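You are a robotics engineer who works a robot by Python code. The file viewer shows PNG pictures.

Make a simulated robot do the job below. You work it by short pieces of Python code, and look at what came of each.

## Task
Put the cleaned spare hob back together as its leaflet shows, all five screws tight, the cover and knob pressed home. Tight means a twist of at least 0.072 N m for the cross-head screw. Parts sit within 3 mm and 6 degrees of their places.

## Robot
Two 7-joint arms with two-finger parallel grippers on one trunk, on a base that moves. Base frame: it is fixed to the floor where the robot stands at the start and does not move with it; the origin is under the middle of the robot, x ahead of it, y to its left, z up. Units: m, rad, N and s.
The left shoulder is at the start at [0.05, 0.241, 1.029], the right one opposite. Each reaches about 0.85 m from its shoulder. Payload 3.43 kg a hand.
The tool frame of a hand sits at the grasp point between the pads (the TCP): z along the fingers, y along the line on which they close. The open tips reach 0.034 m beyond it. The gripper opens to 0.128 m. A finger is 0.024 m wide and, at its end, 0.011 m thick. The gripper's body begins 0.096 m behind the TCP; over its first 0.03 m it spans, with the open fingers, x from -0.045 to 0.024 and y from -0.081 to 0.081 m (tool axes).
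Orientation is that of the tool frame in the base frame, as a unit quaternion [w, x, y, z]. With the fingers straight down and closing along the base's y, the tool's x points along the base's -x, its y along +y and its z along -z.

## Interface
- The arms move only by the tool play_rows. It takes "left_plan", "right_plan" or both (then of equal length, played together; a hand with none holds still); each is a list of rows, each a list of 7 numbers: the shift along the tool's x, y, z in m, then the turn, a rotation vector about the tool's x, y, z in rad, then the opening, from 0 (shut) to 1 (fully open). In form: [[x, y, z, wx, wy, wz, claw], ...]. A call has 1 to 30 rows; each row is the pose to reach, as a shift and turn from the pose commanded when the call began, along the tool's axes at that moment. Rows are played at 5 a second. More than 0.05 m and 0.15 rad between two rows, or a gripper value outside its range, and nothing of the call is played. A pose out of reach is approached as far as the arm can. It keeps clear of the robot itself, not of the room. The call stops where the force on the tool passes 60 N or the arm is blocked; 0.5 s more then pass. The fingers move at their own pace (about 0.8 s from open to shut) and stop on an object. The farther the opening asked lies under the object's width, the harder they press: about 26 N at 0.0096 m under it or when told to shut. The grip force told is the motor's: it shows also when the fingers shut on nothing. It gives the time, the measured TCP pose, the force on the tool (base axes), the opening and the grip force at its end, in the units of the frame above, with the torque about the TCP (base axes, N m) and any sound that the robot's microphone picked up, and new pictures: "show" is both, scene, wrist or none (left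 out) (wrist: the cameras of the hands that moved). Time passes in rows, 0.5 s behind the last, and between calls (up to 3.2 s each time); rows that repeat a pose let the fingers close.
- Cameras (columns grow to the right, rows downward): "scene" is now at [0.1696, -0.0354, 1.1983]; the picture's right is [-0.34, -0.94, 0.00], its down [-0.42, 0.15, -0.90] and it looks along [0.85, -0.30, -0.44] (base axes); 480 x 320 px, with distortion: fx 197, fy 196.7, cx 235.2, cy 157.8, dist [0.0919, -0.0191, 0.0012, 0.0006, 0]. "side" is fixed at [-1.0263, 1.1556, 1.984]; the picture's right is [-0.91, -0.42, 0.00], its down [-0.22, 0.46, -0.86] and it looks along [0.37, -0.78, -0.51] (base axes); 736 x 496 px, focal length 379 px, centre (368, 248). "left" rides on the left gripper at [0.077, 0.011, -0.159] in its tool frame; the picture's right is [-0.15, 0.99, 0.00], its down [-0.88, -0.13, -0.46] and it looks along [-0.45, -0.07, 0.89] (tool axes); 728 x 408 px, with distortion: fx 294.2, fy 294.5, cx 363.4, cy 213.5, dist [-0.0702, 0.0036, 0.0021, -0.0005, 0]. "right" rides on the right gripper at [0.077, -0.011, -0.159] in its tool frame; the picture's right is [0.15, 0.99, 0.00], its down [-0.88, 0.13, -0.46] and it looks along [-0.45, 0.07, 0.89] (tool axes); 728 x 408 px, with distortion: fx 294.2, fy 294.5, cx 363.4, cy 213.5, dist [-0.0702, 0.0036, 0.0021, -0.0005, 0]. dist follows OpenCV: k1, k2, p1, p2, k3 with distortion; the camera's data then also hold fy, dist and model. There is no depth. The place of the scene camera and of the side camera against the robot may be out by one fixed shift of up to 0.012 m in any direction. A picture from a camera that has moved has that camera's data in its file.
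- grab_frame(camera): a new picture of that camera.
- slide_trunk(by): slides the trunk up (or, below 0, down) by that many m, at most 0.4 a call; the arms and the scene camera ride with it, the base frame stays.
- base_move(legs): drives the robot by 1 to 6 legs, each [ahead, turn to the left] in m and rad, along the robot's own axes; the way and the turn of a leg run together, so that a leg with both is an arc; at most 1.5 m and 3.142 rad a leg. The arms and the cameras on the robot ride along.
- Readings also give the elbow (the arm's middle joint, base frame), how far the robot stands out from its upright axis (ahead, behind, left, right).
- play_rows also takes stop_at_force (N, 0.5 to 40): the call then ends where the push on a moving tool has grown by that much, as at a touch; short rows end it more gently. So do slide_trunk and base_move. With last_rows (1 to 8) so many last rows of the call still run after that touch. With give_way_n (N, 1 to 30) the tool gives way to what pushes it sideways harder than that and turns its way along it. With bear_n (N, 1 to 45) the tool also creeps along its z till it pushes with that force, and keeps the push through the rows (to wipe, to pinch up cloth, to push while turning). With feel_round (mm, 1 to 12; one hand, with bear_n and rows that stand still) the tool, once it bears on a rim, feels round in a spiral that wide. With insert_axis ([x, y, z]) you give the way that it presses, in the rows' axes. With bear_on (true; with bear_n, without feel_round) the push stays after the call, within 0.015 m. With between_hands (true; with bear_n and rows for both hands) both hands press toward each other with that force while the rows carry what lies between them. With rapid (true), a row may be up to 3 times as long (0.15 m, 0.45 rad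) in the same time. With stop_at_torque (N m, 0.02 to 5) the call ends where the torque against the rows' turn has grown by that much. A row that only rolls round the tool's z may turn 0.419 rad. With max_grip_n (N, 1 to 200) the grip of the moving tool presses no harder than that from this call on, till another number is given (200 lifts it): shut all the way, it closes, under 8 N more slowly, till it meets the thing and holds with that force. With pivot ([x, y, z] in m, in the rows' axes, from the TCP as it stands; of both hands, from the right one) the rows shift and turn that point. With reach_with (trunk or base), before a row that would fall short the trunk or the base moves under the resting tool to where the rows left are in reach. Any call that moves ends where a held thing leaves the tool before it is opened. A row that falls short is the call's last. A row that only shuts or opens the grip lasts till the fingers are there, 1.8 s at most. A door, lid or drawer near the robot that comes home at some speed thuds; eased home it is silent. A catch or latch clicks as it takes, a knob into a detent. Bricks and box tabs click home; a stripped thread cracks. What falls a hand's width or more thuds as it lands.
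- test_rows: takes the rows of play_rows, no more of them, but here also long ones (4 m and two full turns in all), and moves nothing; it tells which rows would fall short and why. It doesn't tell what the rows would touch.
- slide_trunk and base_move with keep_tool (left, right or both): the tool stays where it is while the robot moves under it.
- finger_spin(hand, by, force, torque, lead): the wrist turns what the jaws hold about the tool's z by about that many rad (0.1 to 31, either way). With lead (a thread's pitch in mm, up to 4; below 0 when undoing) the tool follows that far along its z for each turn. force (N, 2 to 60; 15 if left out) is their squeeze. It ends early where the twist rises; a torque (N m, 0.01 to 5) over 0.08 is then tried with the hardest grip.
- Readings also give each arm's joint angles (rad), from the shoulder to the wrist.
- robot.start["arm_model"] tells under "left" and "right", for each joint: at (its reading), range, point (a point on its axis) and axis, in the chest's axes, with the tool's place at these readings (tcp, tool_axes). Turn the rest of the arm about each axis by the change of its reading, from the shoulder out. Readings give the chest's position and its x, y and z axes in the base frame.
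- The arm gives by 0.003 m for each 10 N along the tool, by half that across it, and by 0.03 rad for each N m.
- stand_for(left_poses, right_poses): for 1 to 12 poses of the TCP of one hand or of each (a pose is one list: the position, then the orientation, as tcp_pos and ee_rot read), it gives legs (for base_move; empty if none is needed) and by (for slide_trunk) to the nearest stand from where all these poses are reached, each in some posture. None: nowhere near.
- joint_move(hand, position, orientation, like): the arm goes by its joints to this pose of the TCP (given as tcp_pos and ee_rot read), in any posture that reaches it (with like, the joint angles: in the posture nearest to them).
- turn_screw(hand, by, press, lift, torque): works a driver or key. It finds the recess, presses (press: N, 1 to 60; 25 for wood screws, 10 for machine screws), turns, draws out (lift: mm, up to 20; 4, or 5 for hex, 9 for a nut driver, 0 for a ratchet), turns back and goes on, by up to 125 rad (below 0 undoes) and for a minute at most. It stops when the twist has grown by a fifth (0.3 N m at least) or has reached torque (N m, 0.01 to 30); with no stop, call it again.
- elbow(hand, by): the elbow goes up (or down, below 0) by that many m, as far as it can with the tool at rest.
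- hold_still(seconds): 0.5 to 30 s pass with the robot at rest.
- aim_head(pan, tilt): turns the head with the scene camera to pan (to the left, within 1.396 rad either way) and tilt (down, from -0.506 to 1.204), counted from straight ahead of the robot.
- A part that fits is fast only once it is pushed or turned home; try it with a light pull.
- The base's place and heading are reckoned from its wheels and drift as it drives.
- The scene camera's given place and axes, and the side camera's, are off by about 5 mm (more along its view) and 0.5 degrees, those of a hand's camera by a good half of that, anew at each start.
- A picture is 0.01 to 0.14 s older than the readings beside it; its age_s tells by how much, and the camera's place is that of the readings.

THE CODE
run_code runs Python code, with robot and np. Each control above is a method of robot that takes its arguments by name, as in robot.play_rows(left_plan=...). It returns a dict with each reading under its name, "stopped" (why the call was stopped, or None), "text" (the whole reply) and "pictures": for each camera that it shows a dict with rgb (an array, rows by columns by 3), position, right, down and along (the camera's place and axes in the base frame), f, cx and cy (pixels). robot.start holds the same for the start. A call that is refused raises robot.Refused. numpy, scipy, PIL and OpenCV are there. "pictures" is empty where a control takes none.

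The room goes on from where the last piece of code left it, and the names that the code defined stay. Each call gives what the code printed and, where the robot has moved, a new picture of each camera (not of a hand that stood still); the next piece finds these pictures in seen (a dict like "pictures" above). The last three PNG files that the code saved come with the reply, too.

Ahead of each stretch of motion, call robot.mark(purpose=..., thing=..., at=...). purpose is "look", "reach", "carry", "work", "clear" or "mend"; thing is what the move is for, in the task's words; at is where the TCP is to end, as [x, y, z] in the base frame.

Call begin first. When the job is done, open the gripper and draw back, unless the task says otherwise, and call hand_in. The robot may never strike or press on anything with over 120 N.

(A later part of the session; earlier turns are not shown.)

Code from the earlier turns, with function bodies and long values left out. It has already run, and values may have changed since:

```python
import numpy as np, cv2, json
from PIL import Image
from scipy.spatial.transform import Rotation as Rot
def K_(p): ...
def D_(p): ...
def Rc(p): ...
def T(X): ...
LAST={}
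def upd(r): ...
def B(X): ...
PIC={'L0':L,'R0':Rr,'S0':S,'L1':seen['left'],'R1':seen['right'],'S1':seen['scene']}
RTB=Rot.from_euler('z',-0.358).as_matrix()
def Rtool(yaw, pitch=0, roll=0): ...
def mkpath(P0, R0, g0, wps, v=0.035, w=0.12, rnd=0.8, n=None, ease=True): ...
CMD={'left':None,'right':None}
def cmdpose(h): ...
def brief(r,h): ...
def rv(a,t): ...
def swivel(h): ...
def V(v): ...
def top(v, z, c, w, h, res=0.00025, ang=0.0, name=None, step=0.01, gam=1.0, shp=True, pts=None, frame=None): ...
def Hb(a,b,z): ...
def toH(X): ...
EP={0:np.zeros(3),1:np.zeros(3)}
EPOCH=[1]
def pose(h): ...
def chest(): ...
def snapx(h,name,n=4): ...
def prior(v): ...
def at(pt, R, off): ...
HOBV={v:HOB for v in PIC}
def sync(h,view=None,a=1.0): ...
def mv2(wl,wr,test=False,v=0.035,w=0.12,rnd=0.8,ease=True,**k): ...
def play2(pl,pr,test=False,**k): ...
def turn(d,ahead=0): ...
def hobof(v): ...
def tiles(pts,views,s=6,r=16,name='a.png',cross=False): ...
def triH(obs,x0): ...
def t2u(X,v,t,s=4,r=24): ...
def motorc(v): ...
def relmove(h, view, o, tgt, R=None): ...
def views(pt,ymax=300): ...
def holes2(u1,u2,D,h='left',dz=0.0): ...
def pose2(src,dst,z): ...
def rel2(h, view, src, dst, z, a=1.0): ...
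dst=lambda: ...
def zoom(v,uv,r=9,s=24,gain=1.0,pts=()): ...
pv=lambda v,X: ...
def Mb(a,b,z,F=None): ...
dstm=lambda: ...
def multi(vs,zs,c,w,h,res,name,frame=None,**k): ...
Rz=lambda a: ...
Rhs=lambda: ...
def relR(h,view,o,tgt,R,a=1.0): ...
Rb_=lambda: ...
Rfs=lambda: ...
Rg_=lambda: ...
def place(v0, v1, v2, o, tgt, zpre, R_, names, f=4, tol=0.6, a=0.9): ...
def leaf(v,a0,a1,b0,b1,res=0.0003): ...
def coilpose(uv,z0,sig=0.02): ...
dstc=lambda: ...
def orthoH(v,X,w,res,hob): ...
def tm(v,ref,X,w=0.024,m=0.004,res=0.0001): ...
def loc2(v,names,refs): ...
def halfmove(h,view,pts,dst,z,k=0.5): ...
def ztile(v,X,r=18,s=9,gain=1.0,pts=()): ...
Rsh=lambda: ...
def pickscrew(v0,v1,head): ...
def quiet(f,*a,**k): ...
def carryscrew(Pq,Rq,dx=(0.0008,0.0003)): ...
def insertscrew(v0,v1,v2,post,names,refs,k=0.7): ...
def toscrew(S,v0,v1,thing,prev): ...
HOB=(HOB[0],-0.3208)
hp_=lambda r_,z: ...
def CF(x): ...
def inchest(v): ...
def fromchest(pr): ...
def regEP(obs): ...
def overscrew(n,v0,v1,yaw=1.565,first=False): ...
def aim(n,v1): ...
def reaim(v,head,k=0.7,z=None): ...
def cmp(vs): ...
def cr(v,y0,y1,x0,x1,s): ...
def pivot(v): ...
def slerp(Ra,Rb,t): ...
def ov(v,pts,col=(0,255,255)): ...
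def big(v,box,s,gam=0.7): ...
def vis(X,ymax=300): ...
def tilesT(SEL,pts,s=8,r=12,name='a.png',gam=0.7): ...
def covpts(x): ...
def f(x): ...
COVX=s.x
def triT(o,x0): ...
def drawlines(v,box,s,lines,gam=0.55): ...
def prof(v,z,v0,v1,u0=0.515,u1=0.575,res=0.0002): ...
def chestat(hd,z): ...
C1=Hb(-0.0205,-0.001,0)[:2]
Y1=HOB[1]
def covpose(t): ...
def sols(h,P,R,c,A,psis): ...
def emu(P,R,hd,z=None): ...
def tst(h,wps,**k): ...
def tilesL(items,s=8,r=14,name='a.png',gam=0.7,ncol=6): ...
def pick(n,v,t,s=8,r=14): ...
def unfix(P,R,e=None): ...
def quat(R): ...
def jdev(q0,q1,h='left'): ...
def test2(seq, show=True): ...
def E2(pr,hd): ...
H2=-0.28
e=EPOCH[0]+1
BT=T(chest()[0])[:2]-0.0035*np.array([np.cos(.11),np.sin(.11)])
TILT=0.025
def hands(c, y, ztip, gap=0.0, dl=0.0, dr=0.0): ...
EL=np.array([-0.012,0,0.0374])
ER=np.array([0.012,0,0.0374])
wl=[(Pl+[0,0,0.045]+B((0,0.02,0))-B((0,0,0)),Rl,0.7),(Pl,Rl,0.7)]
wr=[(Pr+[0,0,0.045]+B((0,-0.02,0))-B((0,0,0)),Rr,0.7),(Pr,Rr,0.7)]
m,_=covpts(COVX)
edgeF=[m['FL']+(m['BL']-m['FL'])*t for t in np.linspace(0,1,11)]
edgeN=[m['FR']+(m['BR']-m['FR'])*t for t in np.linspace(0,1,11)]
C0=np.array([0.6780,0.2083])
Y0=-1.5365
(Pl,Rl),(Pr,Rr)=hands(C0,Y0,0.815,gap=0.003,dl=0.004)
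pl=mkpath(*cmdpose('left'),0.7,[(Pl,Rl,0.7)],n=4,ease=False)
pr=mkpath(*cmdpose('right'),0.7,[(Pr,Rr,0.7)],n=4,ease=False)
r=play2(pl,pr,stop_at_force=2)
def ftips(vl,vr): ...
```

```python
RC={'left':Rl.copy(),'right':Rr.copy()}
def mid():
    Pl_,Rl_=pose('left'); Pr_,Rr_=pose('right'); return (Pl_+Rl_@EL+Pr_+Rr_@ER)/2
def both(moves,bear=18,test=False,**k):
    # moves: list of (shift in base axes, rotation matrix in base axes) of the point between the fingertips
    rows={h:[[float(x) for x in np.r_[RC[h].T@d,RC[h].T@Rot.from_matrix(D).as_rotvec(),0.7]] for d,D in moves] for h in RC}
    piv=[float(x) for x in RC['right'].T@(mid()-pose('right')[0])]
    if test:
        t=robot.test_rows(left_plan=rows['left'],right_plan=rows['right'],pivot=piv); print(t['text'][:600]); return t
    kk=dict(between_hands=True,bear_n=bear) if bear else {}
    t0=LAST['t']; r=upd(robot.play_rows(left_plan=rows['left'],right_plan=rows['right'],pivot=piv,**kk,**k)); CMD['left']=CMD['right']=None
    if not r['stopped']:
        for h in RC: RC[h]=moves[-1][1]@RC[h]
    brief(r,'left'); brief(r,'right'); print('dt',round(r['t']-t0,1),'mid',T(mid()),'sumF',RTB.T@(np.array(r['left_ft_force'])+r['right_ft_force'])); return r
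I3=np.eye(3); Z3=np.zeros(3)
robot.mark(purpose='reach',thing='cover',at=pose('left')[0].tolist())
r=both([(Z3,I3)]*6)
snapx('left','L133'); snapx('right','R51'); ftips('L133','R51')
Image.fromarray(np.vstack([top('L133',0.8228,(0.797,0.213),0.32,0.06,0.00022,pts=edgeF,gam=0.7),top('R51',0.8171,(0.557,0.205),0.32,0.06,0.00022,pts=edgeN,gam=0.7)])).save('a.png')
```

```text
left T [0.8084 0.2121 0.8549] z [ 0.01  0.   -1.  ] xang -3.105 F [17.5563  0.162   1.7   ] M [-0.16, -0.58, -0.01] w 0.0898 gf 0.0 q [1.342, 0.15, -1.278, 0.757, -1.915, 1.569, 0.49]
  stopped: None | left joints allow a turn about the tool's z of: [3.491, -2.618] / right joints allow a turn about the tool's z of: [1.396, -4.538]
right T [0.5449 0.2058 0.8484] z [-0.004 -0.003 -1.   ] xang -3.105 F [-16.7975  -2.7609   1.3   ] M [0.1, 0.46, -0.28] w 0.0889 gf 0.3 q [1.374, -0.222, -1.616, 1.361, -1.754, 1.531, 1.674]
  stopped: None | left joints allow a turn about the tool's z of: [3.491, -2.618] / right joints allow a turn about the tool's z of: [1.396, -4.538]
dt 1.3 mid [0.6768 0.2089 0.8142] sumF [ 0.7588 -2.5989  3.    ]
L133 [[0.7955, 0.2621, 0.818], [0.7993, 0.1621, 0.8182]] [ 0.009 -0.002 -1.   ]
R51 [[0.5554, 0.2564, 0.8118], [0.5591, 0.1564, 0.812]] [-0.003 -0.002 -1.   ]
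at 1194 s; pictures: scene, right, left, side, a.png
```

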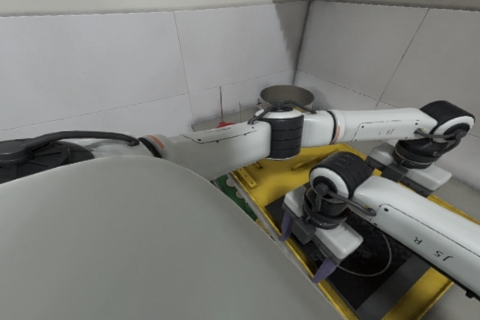

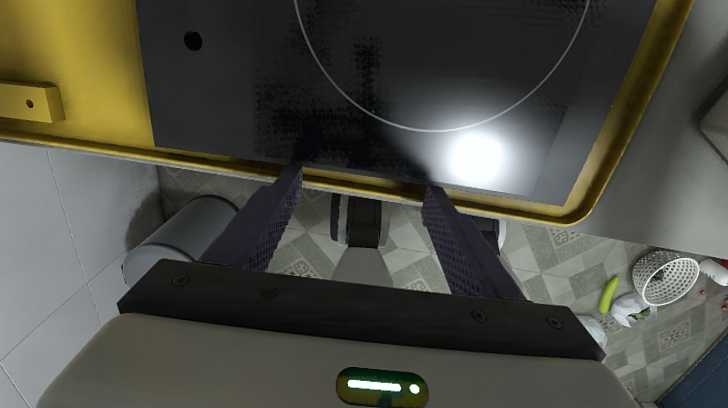

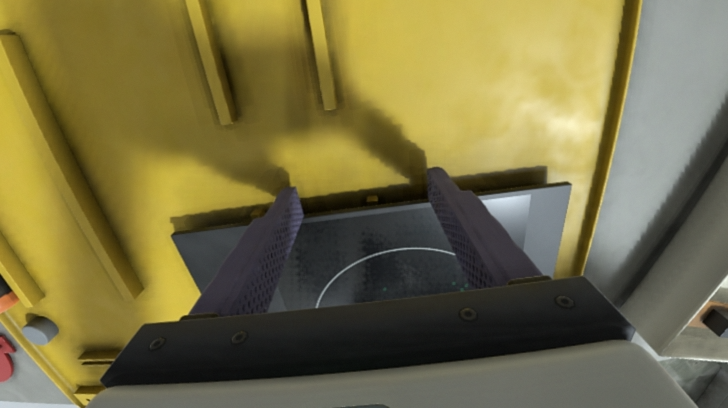

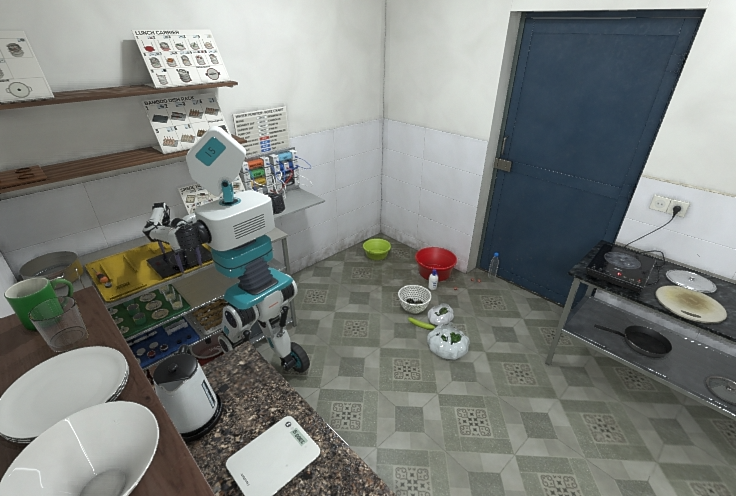

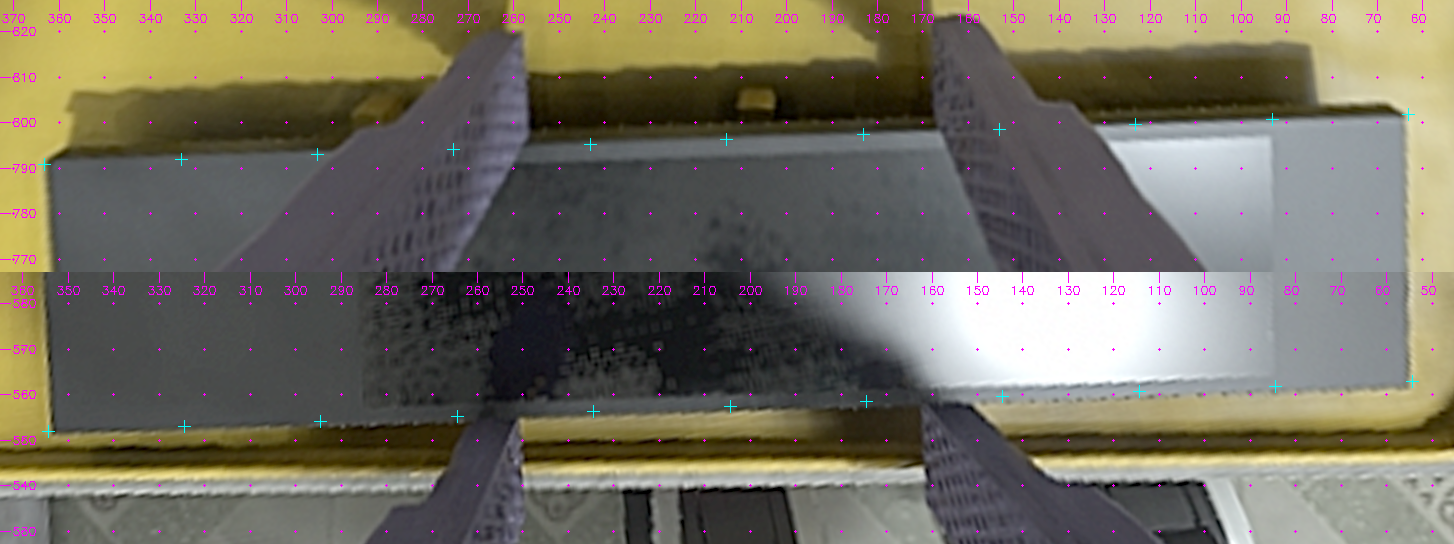

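```python
ahat=RTB@np.array([np.cos(Y0),np.sin(Y0),0])
robot.mark(purpose='carry',thing='cover',at=hands(C1,Y1,0.857)[0][0].tolist())
zs=[0.001,0.003,0.006,0.010,0.015,0.019,0.021,0.021,0.021]
r=both([(np.array([0,0,z]),rv(ahat,-0.024*z/0.021)) for z in zs])
snapx('left','L134'); snapx('right','R52'); ftips('L134','R52')
Image.fromarray(np.vstack([np.hstack([big(v,(150,160,600,260),1.6) for v in('L133','L134')]),np.hstack([big(v,(130,120,580,220),1.6) for v in('R51','R52')])])).save('a.png')
def shift(v0,v1,box,m=6):
    x0,y0,x1,y1=box; g=lambda v:cv2.cvtColor(PIC[v]['rgb'].astype(np.float32),cv2.COLOR_RGB2GRAY); up=lambda x:cv2.resize(x,None,fx=8,fy=8,interpolation=cv2.INTER_CUBIC)
    c=cv2.matchTemplate(up(g(v1)[y0-m:y1+m,x0-m:x1+m]),up(g(v0)[y0:y1,x0:x1]),cv2.TM_CCOEFF_NORMED); _,s,_,(x,y)=cv2.minMaxLoc(c); return x/8-m,y/8-m,round(s,2)
def slip(vl,vr,l0='L133',r0='R51'):
    print('L corners',shift(l0,vl,(166,226,186,246)),shift(l0,vl,(558,176,578,196)),'ring',shift(l0,vl,(340,240,440,275)),'R hole',shift(r0,vr,(180,28,206,54)),'corner',shift(r0,vr,(146,136,166,156)),'ring',shift(r0,vr,(330,80,400,135)))
slip('L134','R52')
```

```text
left T [0.8084 0.2136 0.8711] z [-0.015  0.003 -1.   ] xang -3.105 F [19.8041  1.003  -2.5   ] M [0.0, -0.66, -0.05] w 0.0898 gf 0.0 q [1.375, 0.134, -1.272, 0.723, -1.897, 1.613, 0.475]
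  stopped: None | left joints allow a turn about the tool's z of: [3.491, -2.618] / right joints allow a turn about the tool's z of: [1.396, -4.538]
right T [0.5457 0.207  0.8724] z [-0.036 -0.003 -0.999] xang -3.105 F [-18.7853  -0.3015  -2.5   ] M [0.02, 0.6, -0.09] w 0.0889 gf 0.1 q [1.403, -0.222, -1.571, 1.351, -1.702, 1.571, 1.655]
  stopped: None | left joints allow a turn about the tool's z of: [3.491, -2.618] / right joints allow a turn about the tool's z of: [1.396, -4.538]
dt 2.0 mid [0.6761 0.2103 0.8342] sumF [ 1.0188  0.7015 -5.    ]
L134 [[0.7943, 0.263, 0.8354], [0.7982, 0.1631, 0.8352]] [-0.014  0.001 -1.   ]
R52 [[0.5543, 0.2576, 0.8338], [0.558, 0.1577, 0.8341]] [-0.037 -0.004 -0.999]
L corners (0.625, 0.0, 0.94) (-0.625, 0.25, 0.93) ring (-0.125, 0.0, 0.99) R hole (-0.5, 0.125, 0.83) corner (0.375, 1.75, 0.48) ring (-0.125, 0.0, 0.98)
at 1196 s; pictures: scene, right, left, side, a.png
```

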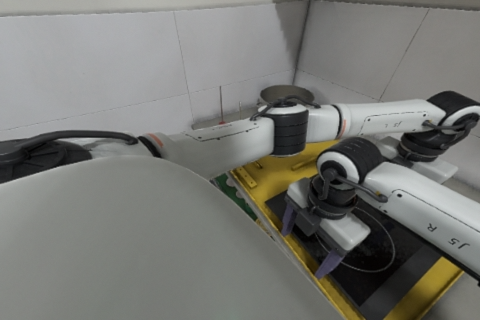

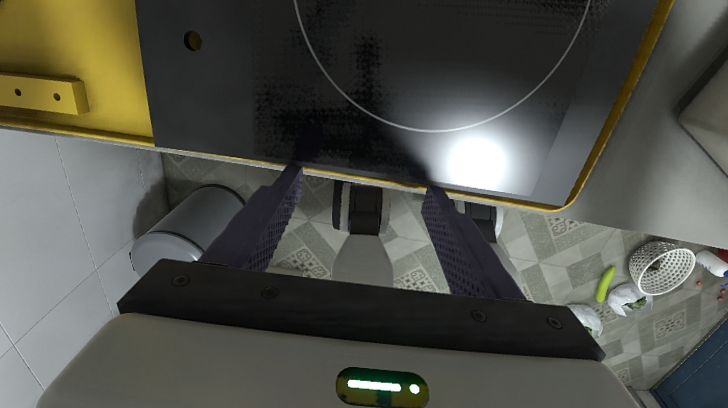

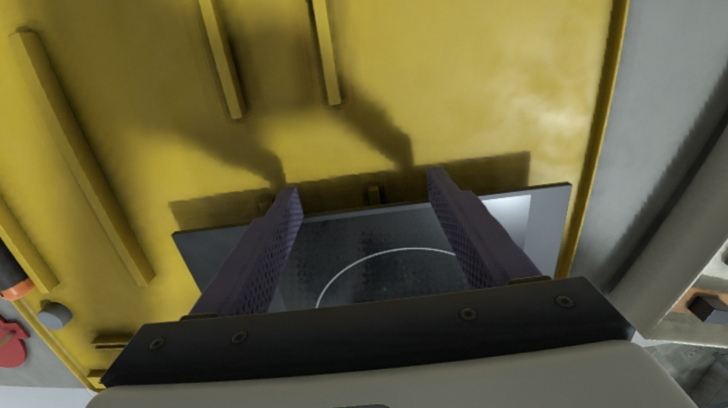

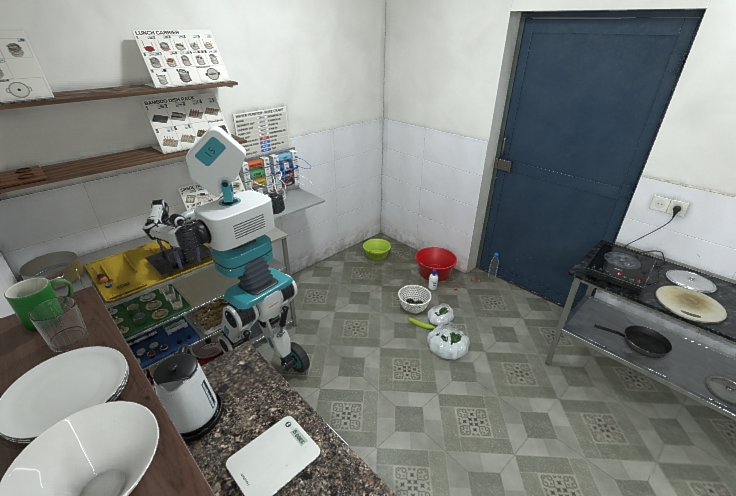

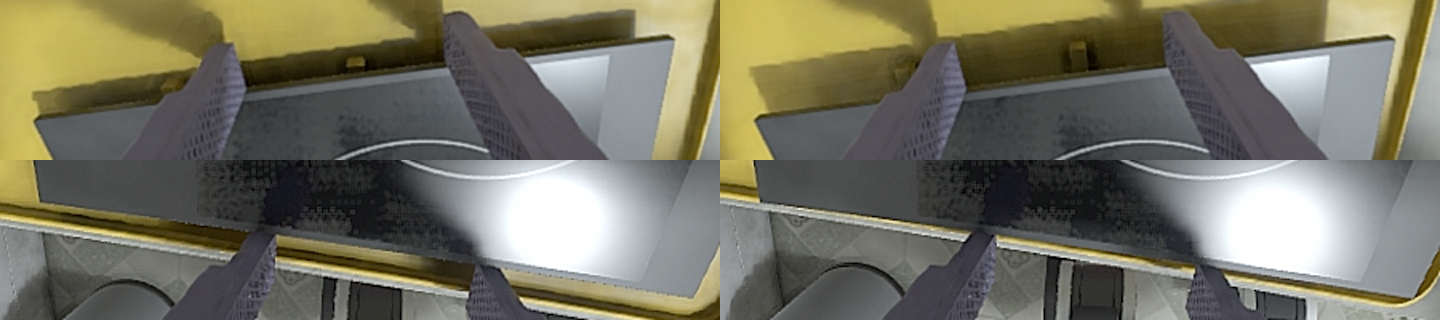

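```python
c,A=chest(); hd_now=np.arctan2((RTB.T@A)[1,0],(RTB.T@A)[0,0]); print(hd_now)
def rot2(p,a): return np.array([[np.cos(a),-np.sin(a)],[np.sin(a),np.cos(a)]])@p
def covnow(t):
    cc,yy=covpose(t); a=(hd_now-H2)*t; return BT+rot2(cc-BT,a),yy+a
def smooth(n,ramp=0.25):
    tt=np.linspace(0,1,1001); vel=np.minimum(1,np.minimum(tt,1-tt)/ramp)+1e-9; cum=np.cumsum(vel); cum=(cum-cum[0])/(cum[-1]-cum[0]); return np.interp(np.arange(1,n+1)/n,tt,cum)
N=30; ts=np.r_[np.zeros(3),0.7*smooth(N-3)]; zz=np.r_[0.066*smooth(12,0.35),np.full(N-12,0.066)]
c00,y00=covnow(0); moves=[]
for t,z in zip(ts,zz):
    cc,yy=covnow(t); moves.append((RTB@np.r_[cc-c00,z],Rz(yy-y00)))
print(covnow(0.7),max(np.linalg.norm(a[0]-b[0]) for a,b in zip(moves,moves[1:])))
t=both(moves,test=True)
```

```text
0.12042518015011433
(array([0.7314, 0.0743]), np.float64(-0.40521237389492004)) 0.009737817437838914
every row is in reach
at 1196 s; pictures: scene, side
```

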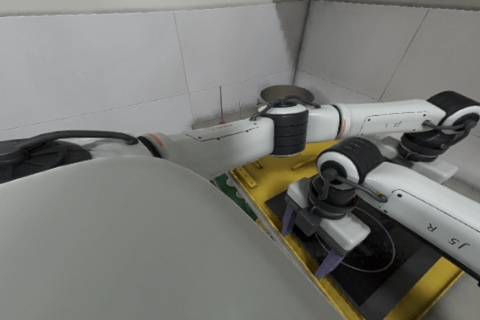

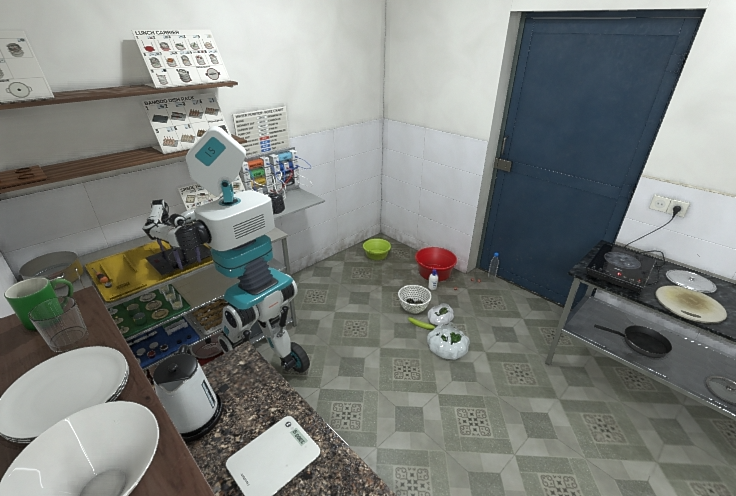

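```python
def seg(t0,t1,dz,n,zr=None):
    c00,y00=covnow(t0); s=smooth(n,0.3); zs=dz*(s if zr is None else np.r_[smooth(zr,0.35),np.ones(n-zr)])
    out=[]
    for k,z in zip(s,zs):
        cc,yy=covnow(t0+(t1-t0)*k); out.append((RTB@np.r_[cc-c00,z],Rz(yy-y00)))
    return out
r=both(seg(0,0.2,0.03,10),bear=20)
snapx('left','L135'); snapx('right','R53'); ftips('L135','R53'); slip('L135','R53','L134','R52')
```

```text
left T [0.8051 0.2122 0.8995] z [-0.012 -0.009 -1.   ] xang -2.775 F [18.637   5.2642 -2.1   ] M [-0.01, -0.73, 0.04] w 0.0898 gf 0.1 q [1.405, 0.161, -1.239, 0.787, -1.888, 1.67, 0.831]
  stopped: None | left joints allow a turn about the tool's z of: [3.84, -2.269] / right joints allow a turn about the tool's z of: [1.745, -4.363]
right T [0.559  0.1206 0.8988] z [-0.03  -0.016 -0.999] xang -2.773 F [-18.4861  -6.8093  -3.9   ] M [-0.01, 0.59, 0.1] w 0.089 gf 0.5 q [1.463, 0.056, -1.541, 1.676, -1.642, 1.616, 1.372]
  stopped: None | left joints allow a turn about the tool's z of: [3.84, -2.269] / right joints allow a turn about the tool's z of: [1.745, -4.363]
dt 2.5 mid [0.6813 0.1659 0.8616] sumF [ 0.151  -1.5451 -6.    ]
L135 [[0.7762, 0.2541, 0.8641], [0.8122, 0.1608, 0.8646]] [-0.011 -0.01  -1.   ]
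R53 [[0.5512, 0.1712, 0.8618], [0.5872, 0.0779, 0.8621]] [-0.031 -0.016 -0.999]
L corners (-0.125, 0.375, 0.95) (0.75, 0.0, 0.58) ring (-0.625, 0.0, 0.73) R hole (-0.25, 0.125, 0.32) corner (6.0, 2.375, 0.37) ring (0.0, 0.0, 0.79)
at 1198 s; pictures: scene, right, left, side
```

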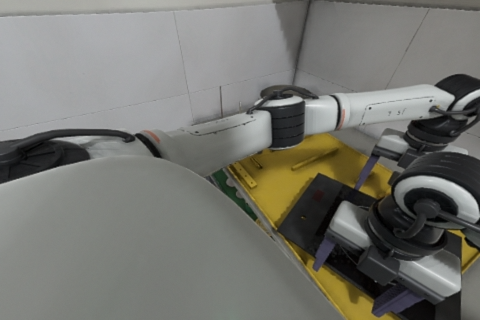

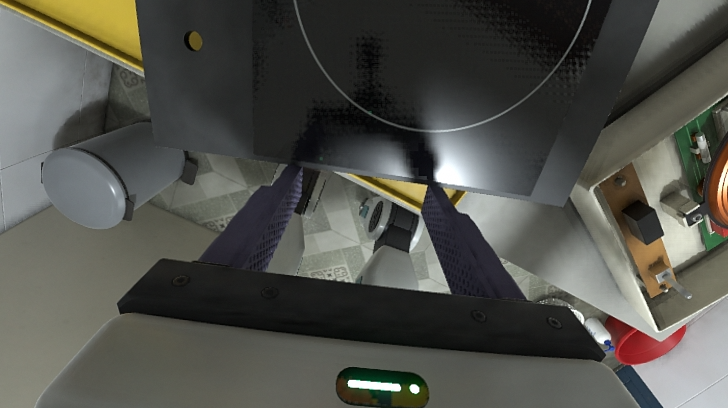

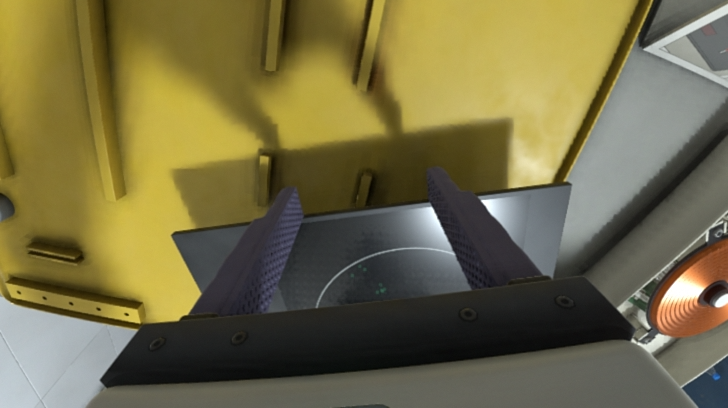

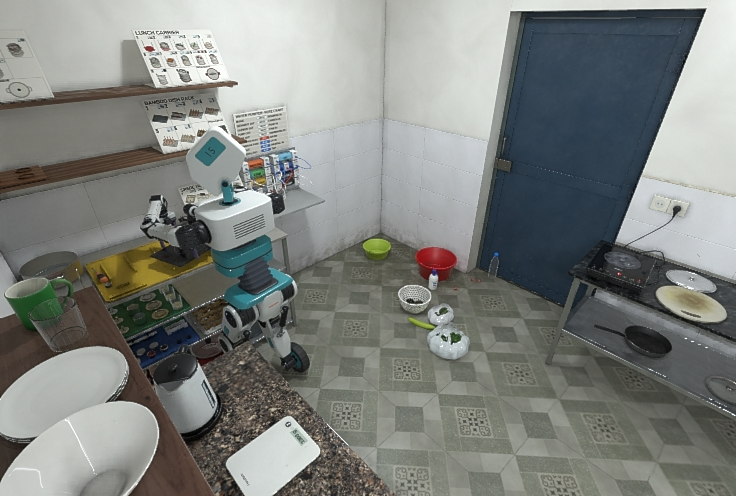

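```python
n=20; s2=seg(0.2,0.72,0.0,n); zs=0.04*np.r_[smooth(8,0.35),np.ones(n+4-8)]
moves=[(d+np.array([0,0,z]),D) for (d,D),z in zip([(Z3,I3)]*4+s2,zs)]
print(zs[:6].round(3)); t=both(moves,test=True)
if t['every row is in reach']:
    r=both(moves,bear=20)
    snapx('left','L136'); snapx('right','R54'); ftips('L136','R54'); slip('L136','R54','L134','R52')
```

```text
[0.001 0.006 0.012 0.02  0.028 0.035]
every row is in reach
at 1198 s; pictures: scene, side
```

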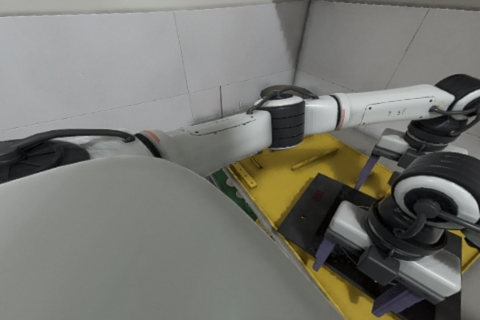

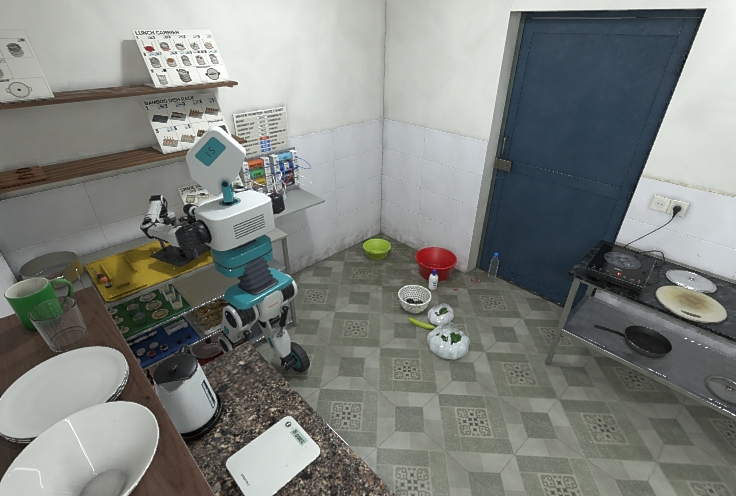

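```python
r=both(moves,bear=20)
snapx('left','L136'); snapx('right','R54'); ftips('L136','R54'); slip('L136','R54','L134','R52')
```

```text
left T [0.7891 0.1907 0.9381] z [-0.007 -0.013 -1.   ] xang -1.926 F [ 9.2599 17.7714 -2.7   ] M [0.49, -0.5, -0.06] w 0.0896 gf 0.0 q [1.422, 0.182, -1.18, 0.939, -1.895, 1.768, 1.792]
  stopped: None | left joints allow a turn about the tool's z of: [4.712, -1.222] / right joints allow a turn about the tool's z of: [2.967, -2.967]
right T [ 0.6938 -0.0541  0.9372] z [-0.022 -0.034 -0.999] xang -1.928 F [ -9.3186 -17.9001  -1.7   ] M [-0.45, 0.44, 0.54] w 0.0892 gf 0.7 q [1.525, 0.541, -1.466, 1.658, -1.593, 1.693, 0.021]
  stopped: None | left joints allow a turn about the tool's z of: [4.712, -1.222] / right joints allow a turn about the tool's z of: [2.967, -2.967]
dt 5.4 mid [0.7409 0.0674 0.9001] sumF [-0.0586 -0.1287 -4.4   ]
L136 [[0.7373, 0.1969, 0.9014], [0.831, 0.1621, 0.9013]] [-0.006 -0.013 -1.   ]
R54 [[0.6499, -0.0272, 0.9003], [0.7436, -0.0623, 0.8994]] [-0.022 -0.033 -0.999]
L corners (5.125, -0.375, 0.44) (-0.75, 0.0, 0.85) ring (2.0, -0.5, 0.02) R hole (-6.0, 6.0, 0.24) corner (0.625, -0.625, 0.67) ring (-2.0, -1.25, 0.26)
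at 1204 s; pictures: scene, right, left, side
```

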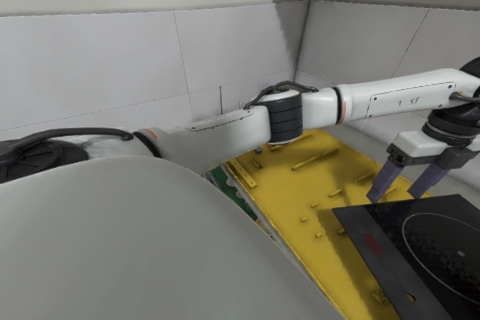

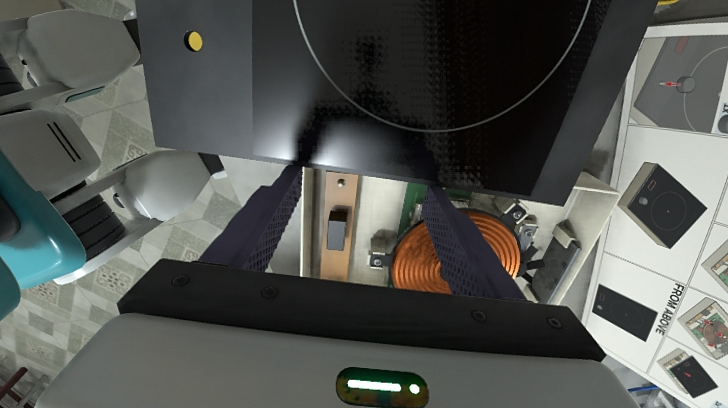

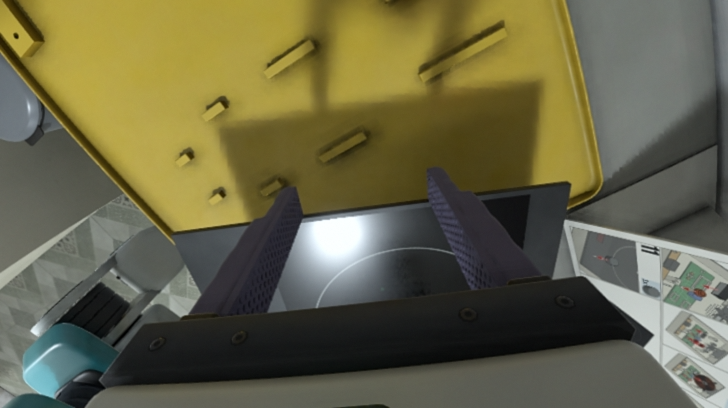

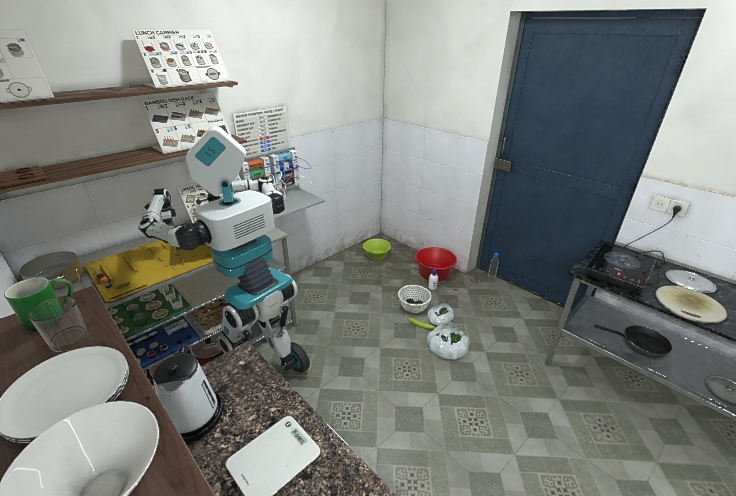

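```python
RCc={h:chest()[1].T@RC[h] for h in RC}
r=turn(-0.42)
r=upd(robot.aim_head(pan=-0.05,tilt=0.75))
for h in RC: RC[h]=chest()[1]@RCc[h]
brief(r,'left'); brief(r,'right')
snapx('left','L137'); snapx('right','R55'); ftips('L137','R55')
Image.fromarray(np.vstack([np.hstack([big(v,(150,160,600,260),1.6) for v in('L134','L137')]),np.hstack([big(v,(130,120,580,220),1.6) for v in('R52','R55')])])).save('a.png')
```

```text
left T [ 0.8085 -0.0586  0.9391] z [-0.011 -0.009 -1.   ] xang -2.344 F [15.974  12.3824 -2.8   ] M [0.34, -0.64, 0.06] w 0.0896 gf 0.1 q [1.424, 0.178, -1.182, 0.935, -1.895, 1.768, 1.791]
right T [ 0.6229 -0.2441  0.9384] z [-0.032 -0.021 -0.999] xang -2.344 F [-16.2556 -13.3419  -2.9   ] M [-0.27, 0.55, 0.49] w 0.0892 gf 0.0 q [1.525, 0.543, -1.466, 1.66, -1.595, 1.693, 0.023]
base [0.2097 0.0152 0.    ] -0.30700000000000005
left T [ 0.8085 -0.0586  0.9389] z [-0.011 -0.009 -1.   ] xang -2.344 F [16.2549 12.4875 -2.7   ] M [0.33, -0.62, 0.1] w 0.0896 gf 0.1 q [1.424, 0.178, -1.18, 0.937, -1.895, 1.768, 1.791]
right T [ 0.6229 -0.2441  0.9385] z [-0.032 -0.021 -0.999] xang -2.344 F [-15.6815 -12.5933  -2.4   ] M [-0.3, 0.57, 0.49] w 0.0892 gf 0.9 q [1.525, 0.543, -1.466, 1.66, -1.595, 1.693, 0.023]
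L137 [[0.7638, -0.0317, 0.9025], [0.8354, -0.1015, 0.9025]] [-0.01 -0.01 -1.  ]
R55 [[0.5942, -0.2013, 0.9005], [0.6657, -0.2712, 0.8998]] [-0.032 -0.022 -0.999]
at 1207 s; pictures: scene, right, left, side, a.png
```

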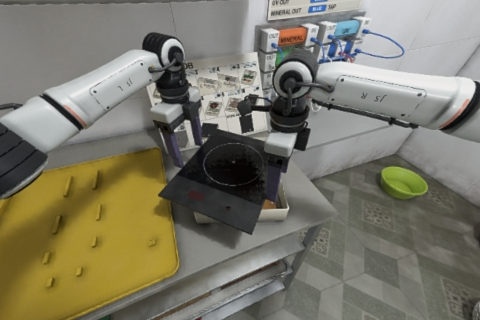

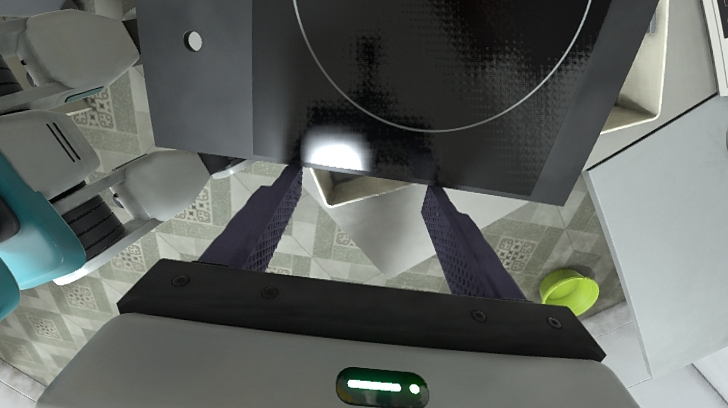

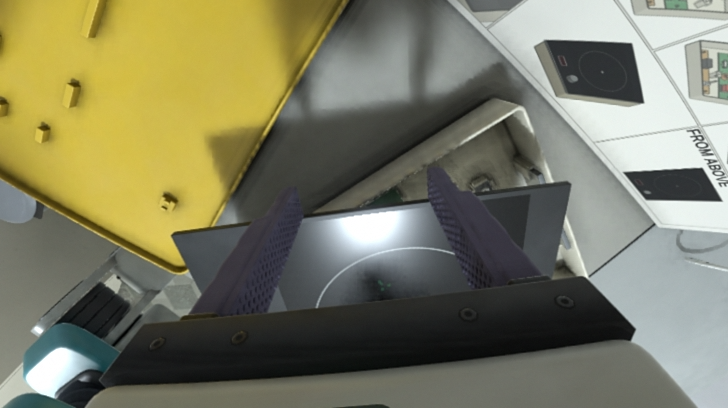

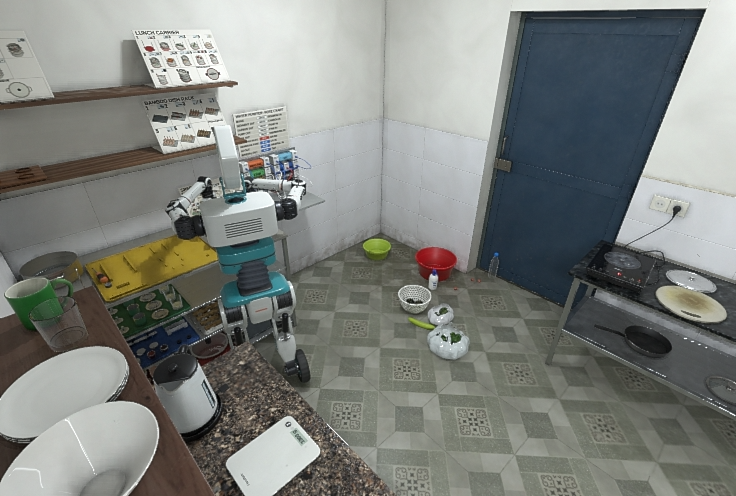

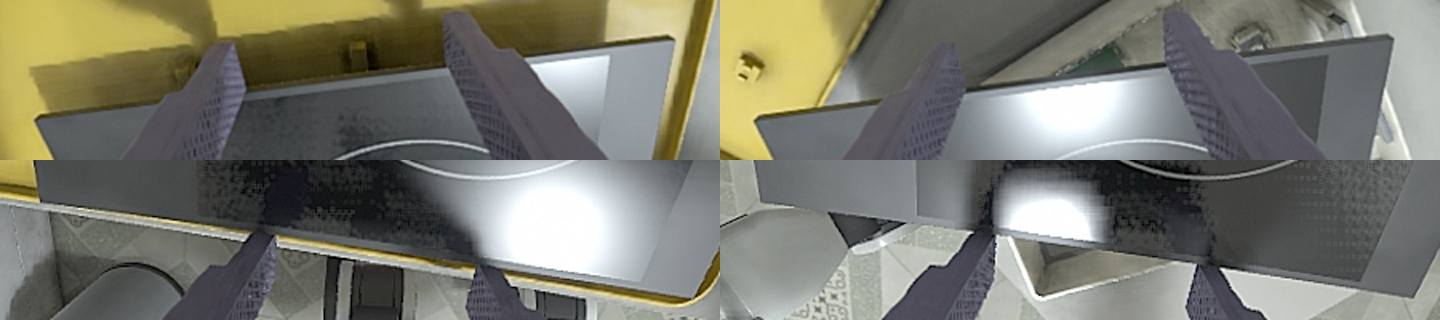

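```python
ims=[zoom(v,[float(a),float(b)],r=8,s=20,gain=1.3) for v,a,b in(('L137',172,236),('L137',571,186),('R55',156,146),('R55',564,206))]+[zoom('R55',[193.,41.],r=16,s=10,gain=1.3)]
Image.fromarray(np.hstack(ims)).save('a.png')
rimpts=[(a,b) for a in(-0.170,0.130) for b in np.arange(-0.12,0.121,0.03)]+[(a,b) for b in(-0.12,0.12) for a in np.arange(-0.14,0.13,0.03)]
Image.fromarray(np.hstack([top(v,0.858,(-0.02,0),0.29,0.35,0.0004,frame=HOB,pts=rimpts,gam=0.8,step=0.02) for v in('L137','R55')])).save('b.png')
```

```text
at 1207 s; pictures: a.png, b.png
```

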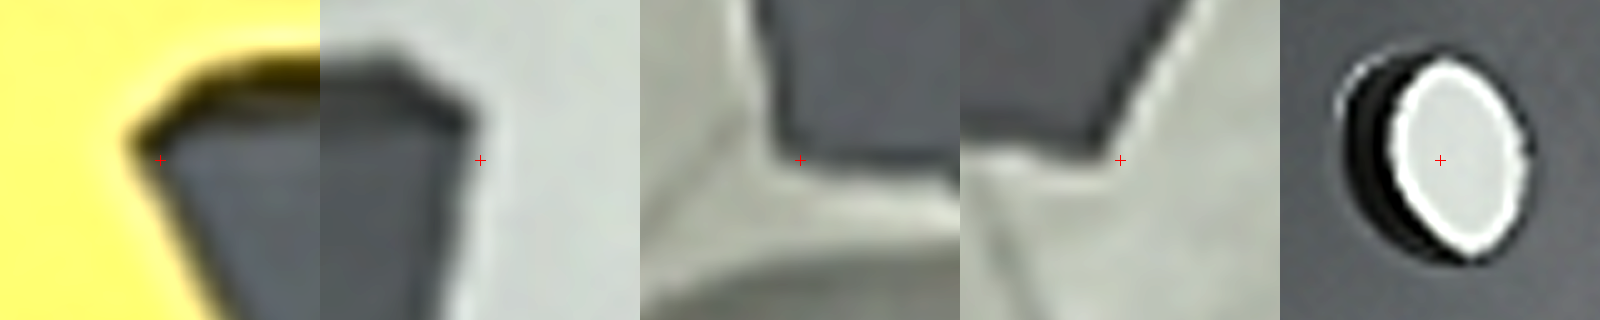

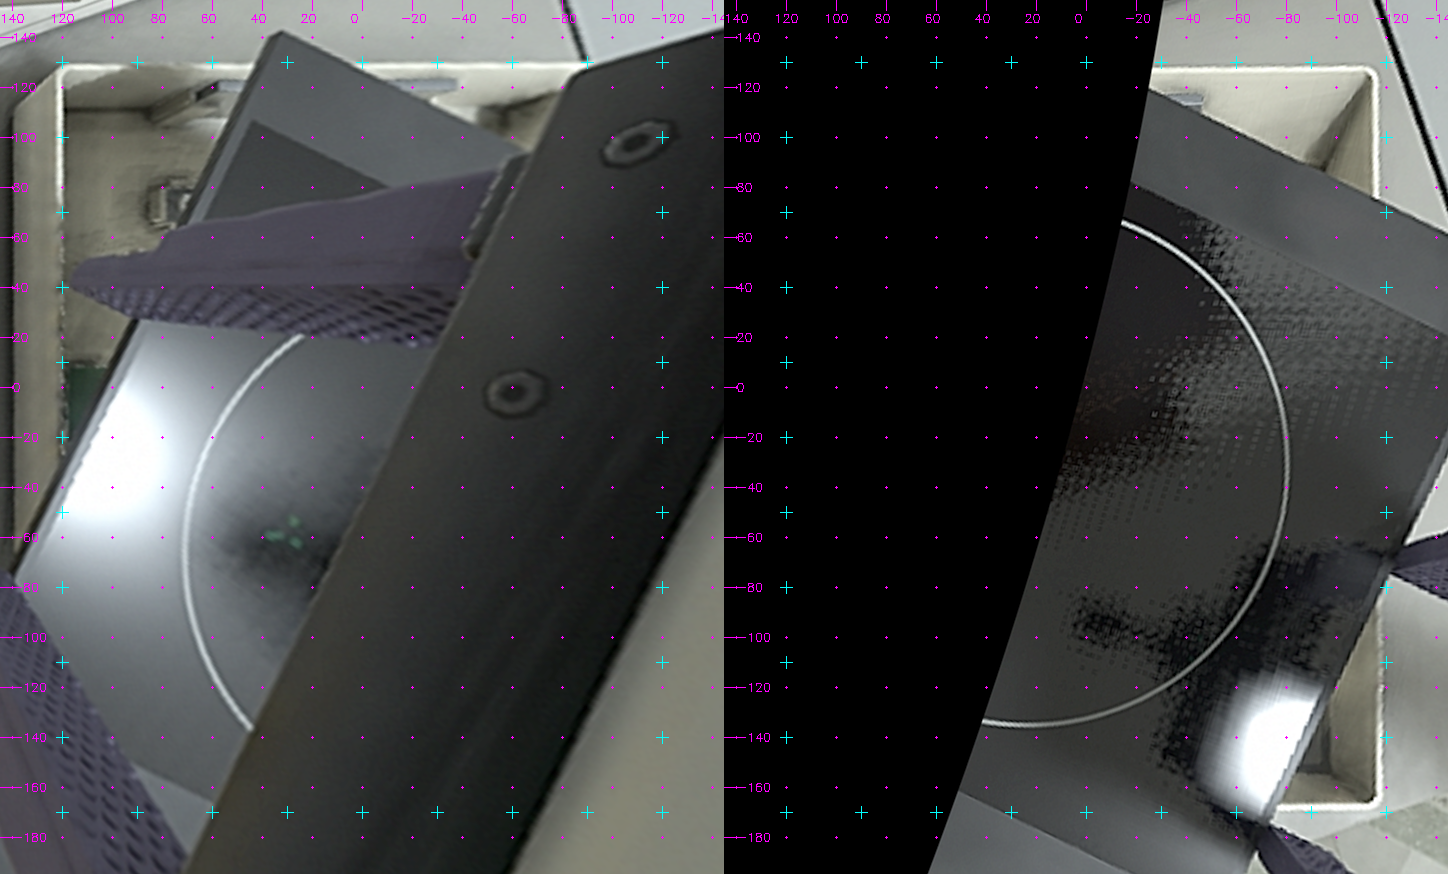

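```python
def ray(v,uv):
    p=V(v); x=cv2.undistortPoints(np.array([[uv]],float),K_(p),D_(p))[0,0]; d=Rc(p)@np.r_[x,1]; return p['position'],d/np.linalg.norm(d)
def onz(v,uv,z):
    o,d=ray(v,uv); return o+d*(z-o[2])/d[2]
CPX={'L':[(170.5,235.15),(570.9,183.85)],'R':[(154.9,146.1),(563.15,206.1)]}; HPX=(192.55,40.95)
def intl(v,uv,x):
    P,R=prior(v); o,d=ray(v,uv); o=R.T@(o-P); d=R.T@d; return o+d*(x-o[0])/d[0]
for v,x in(('L137',-0.012),('R55',0.012)):
    a,b=[intl(v,uv,x) for uv in CPX[v[0]]]; print(v,(a*1000).round(1),(b*1000).round(1),np.linalg.norm(a-b).round(4))
def intz(v,uv,z):
    P,R=prior(v); o,d=ray(v,uv); o=R.T@(o-P); d=R.T@d; return o+d*(z-o[2])/d[2]
CT={}
for v in('L137','R55'):
    for z in(0.030,0.031,0.032,0.033,0.034):
        a,b=[intz(v,uv,z) for uv in CPX[v[0]]]; print(v,z,(a*1000).round(1),(b*1000).round(1),np.linalg.norm(a-b).round(4))
```

```text
L137 [ -12.  -150.8   32.6] [-12.  146.1  30.7] 0.297
R55 [  12.  -146.1   30.5] [ 12.  148.9  29. ] 0.295
L137 0.03 [ -10.7 -148.6   30. ] [-11.7 145.6  30. ] 0.2942
L137 0.031 [ -11.2 -149.4   31. ] [-12.2 146.3  31. ] 0.2958
L137 0.032 [ -11.7 -150.3   32. ] [-12.7 147.1  32. ] 0.2974
L137 0.033 [ -12.2 -151.2   33. ] [-13.1 147.8  33. ] 0.2989
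L137 0.034 [ -12.7 -152.    34. ] [-13.6 148.5  34. ] 0.3005
R55 0.03 [  12.2 -145.7   30. ] [ 11.7 149.7  30. ] 0.2955
R55 0.031 [  11.8 -146.4   31. ] [ 11.3 150.6  31. ] 0.297
R55 0.032 [  11.5 -147.1   32. ] [ 11.  151.4  32. ] 0.2985
R55 0.033 [  11.1 -147.8   33. ] [ 10.6 152.3  33. ] 0.3001
R55 0.034 [  10.8 -148.5   34. ] [ 10.3 153.1  34. ] 0.3016
at 1207 s; pictures: none, as the robot has not moved
```

```python
def covH(vl,vr,show=True):
    out={}
    for v,ns in((vl,('FL','BL')),(vr,('FR','BR'))):
        P,R=prior(v)
        for n,uv in zip(ns,CPX[v[0]]): out[n]=toH(T(P+R@intz(v,uv,0.0325)))
    P,R=prior(vr); out['hole']=toH(T(P+R@intz(vr,HPX,0.0325)))
    if show: print({k:(x*1000).round(1).tolist() for k,x in out.items()})
    return out
def rigid(src,dst):
    s=np.array(src)[:,:2]; d=np.array(dst)[:,:2]; cs,cd=s.mean(0),d.mean(0); a=s-cs; b=d-cd
    th=np.arctan2((a[:,0]*b[:,1]-a[:,1]*b[:,0]).sum(),(a*b).sum()); return cs,cd-cs,th
o=covH('L137','R55')
rim={'FL':(-0.1693,0.1218),'BL':(0.1295,0.1225),'FR':(-0.1698,-0.1183),'BR':(0.1287,-0.1175)}
cs,dc,th=rigid([o[k] for k in rim],[rim[k] for k in rim]); print(cs,dc,th,toH(T(mid())))
def hvec(d): return B(Hb(*d))-B(Hb(0,0,0))
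def plan_both(cs,dc,th,dz,n,tilt=None):
    pv=toH(T(mid()))[:2]; d=dc+rot2(pv-cs,th)-(pv-cs); s=smooth(n,0.3) if n>3 else np.arange(1,n+1)/n
    tl=np.zeros(3) if tilt is None else hvec([tilt[0],tilt[1],0])
    return [(hvec([d[0]*k,d[1]*k,dz*k]),Rot.from_rotvec(tl*k).as_matrix()@Rz(th*k)) for k in s]
roll=((o['FL'][2]+o['BL'][2])-(o['FR'][2]+o['BR'][2]))/2/0.24; pitch=((o['BL'][2]+o['BR'][2])-(o['FL'][2]+o['FR'][2]))/2/0.3; print('roll',roll,'pitch',pitch)
moves=plan_both(cs,dc,th,-0.008,13,tilt=(-roll,pitch)); t=both(moves,test=True)
```

```text
{'FL': [-146.2, 201.6, 907.5], 'BL': [121.6, 70.6, 907.3], 'FR': [-251.0, -14.7, 906.1], 'BR': [17.9, -146.2, 904.0], 'hole': [-192.1, 33.1, 903.3]}
[-0.0644  0.0278] [ 0.0442 -0.0257] 0.4530119775562949 [-0.0642  0.028   0.9012]
roll 0.009822079715116524 pitch -0.003814595793728189
every row is in reach
at 1207 s; pictures: scene, side
```

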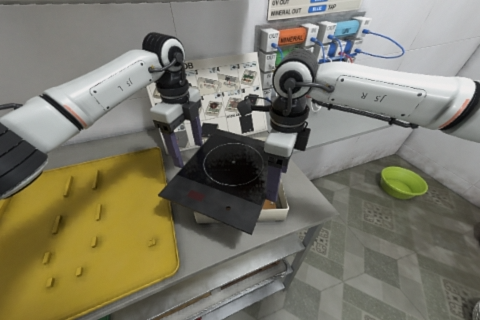

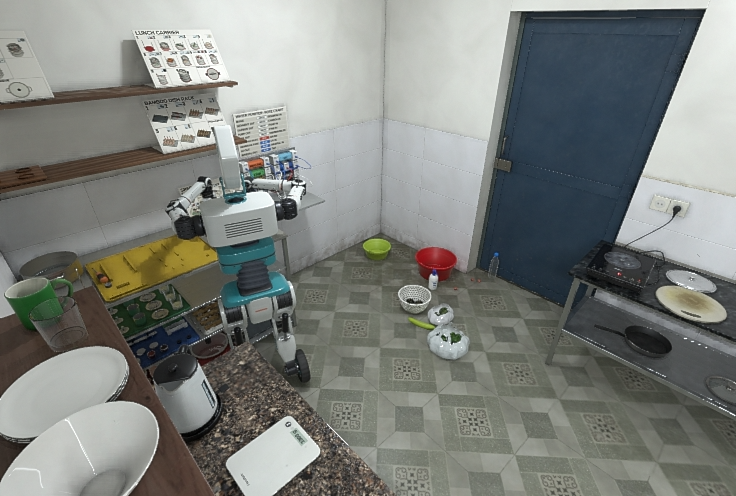

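```python
r=both(moves,bear=20)
def look(vl,vr):
    snapx('left',vl); snapx('right',vr); o=covH(vl,vr); HOBV[vl]=HOBV[vr]=HOB
    Image.fromarray(np.vstack([np.rot90(top(vl,0.858,(-0.02,0.115),0.06,0.33,0.00022,frame=HOB,pts=[o['FL'],o['BL']],gam=0.7),-1),np.rot90(top(vl,(o['FL'][2]+o['BL'][2])/2,(-0.02,0.115),0.06,0.33,0.00022,frame=HOB,pts=[o['FL'],o['BL']],gam=0.7),-1),np.rot90(top(vr,0.858,(-0.02,-0.115),0.06,0.33,0.00022,frame=HOB,pts=[o['FR'],o['BR']],gam=0.7),-1)])).save('a.png'); return o
o=look('L138','R56')
Image.fromarray(np.hstack([top('R56',z,(-0.136,-0.05),0.04,0.04,0.00008,frame=HOB,pts=[o['hole']],gam=0.7) for z in(0.8757,o['hole'][2])])).save('b.png')
```

```text
left T [ 0.7979 -0.068   0.9286] z [-0.001 -0.021 -1.   ] xang -1.897 F [ 8.6056 19.2349 -2.6   ] M [0.55, -0.5, -0.16] w 0.0895 gf 0.1 q [1.382, 0.18, -1.159, 1.004, -1.925, 1.761, 2.286]
  stopped: None | left joints allow a turn about the tool's z of: [5.236, -0.698] / right joints allow a turn about the tool's z of: [3.84, -2.094]
right T [ 0.7091 -0.3161  0.9315] z [-0.018 -0.036 -0.999] xang -1.898 F [ -8.863  -19.1177  -2.1   ] M [-0.43, 0.46, 0.57] w 0.0896 gf 1.4 q [1.539, 0.431, -1.487, 1.168, -1.649, 1.656, -0.805]
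  stopped: None | left joints allow a turn about the tool's z of: [5.236, -0.698] / right joints allow a turn about the tool's z of: [3.84, -2.094]
dt 3.1 mid [ 0.7531 -0.1931  0.8926] sumF [-0.2574  0.1172 -4.7   ]
{'FL': [-163.3, 122.4, 896.2], 'BL': [134.8, 119.7, 898.0], 'FR': [-165.8, -118.6, 900.0], 'BR': [133.5, -121.3, 898.0], 'hole': [-133.3, -50.1, 897.0]}
at 1210 s; pictures: scene, right, left, side, a.png, b.png
```

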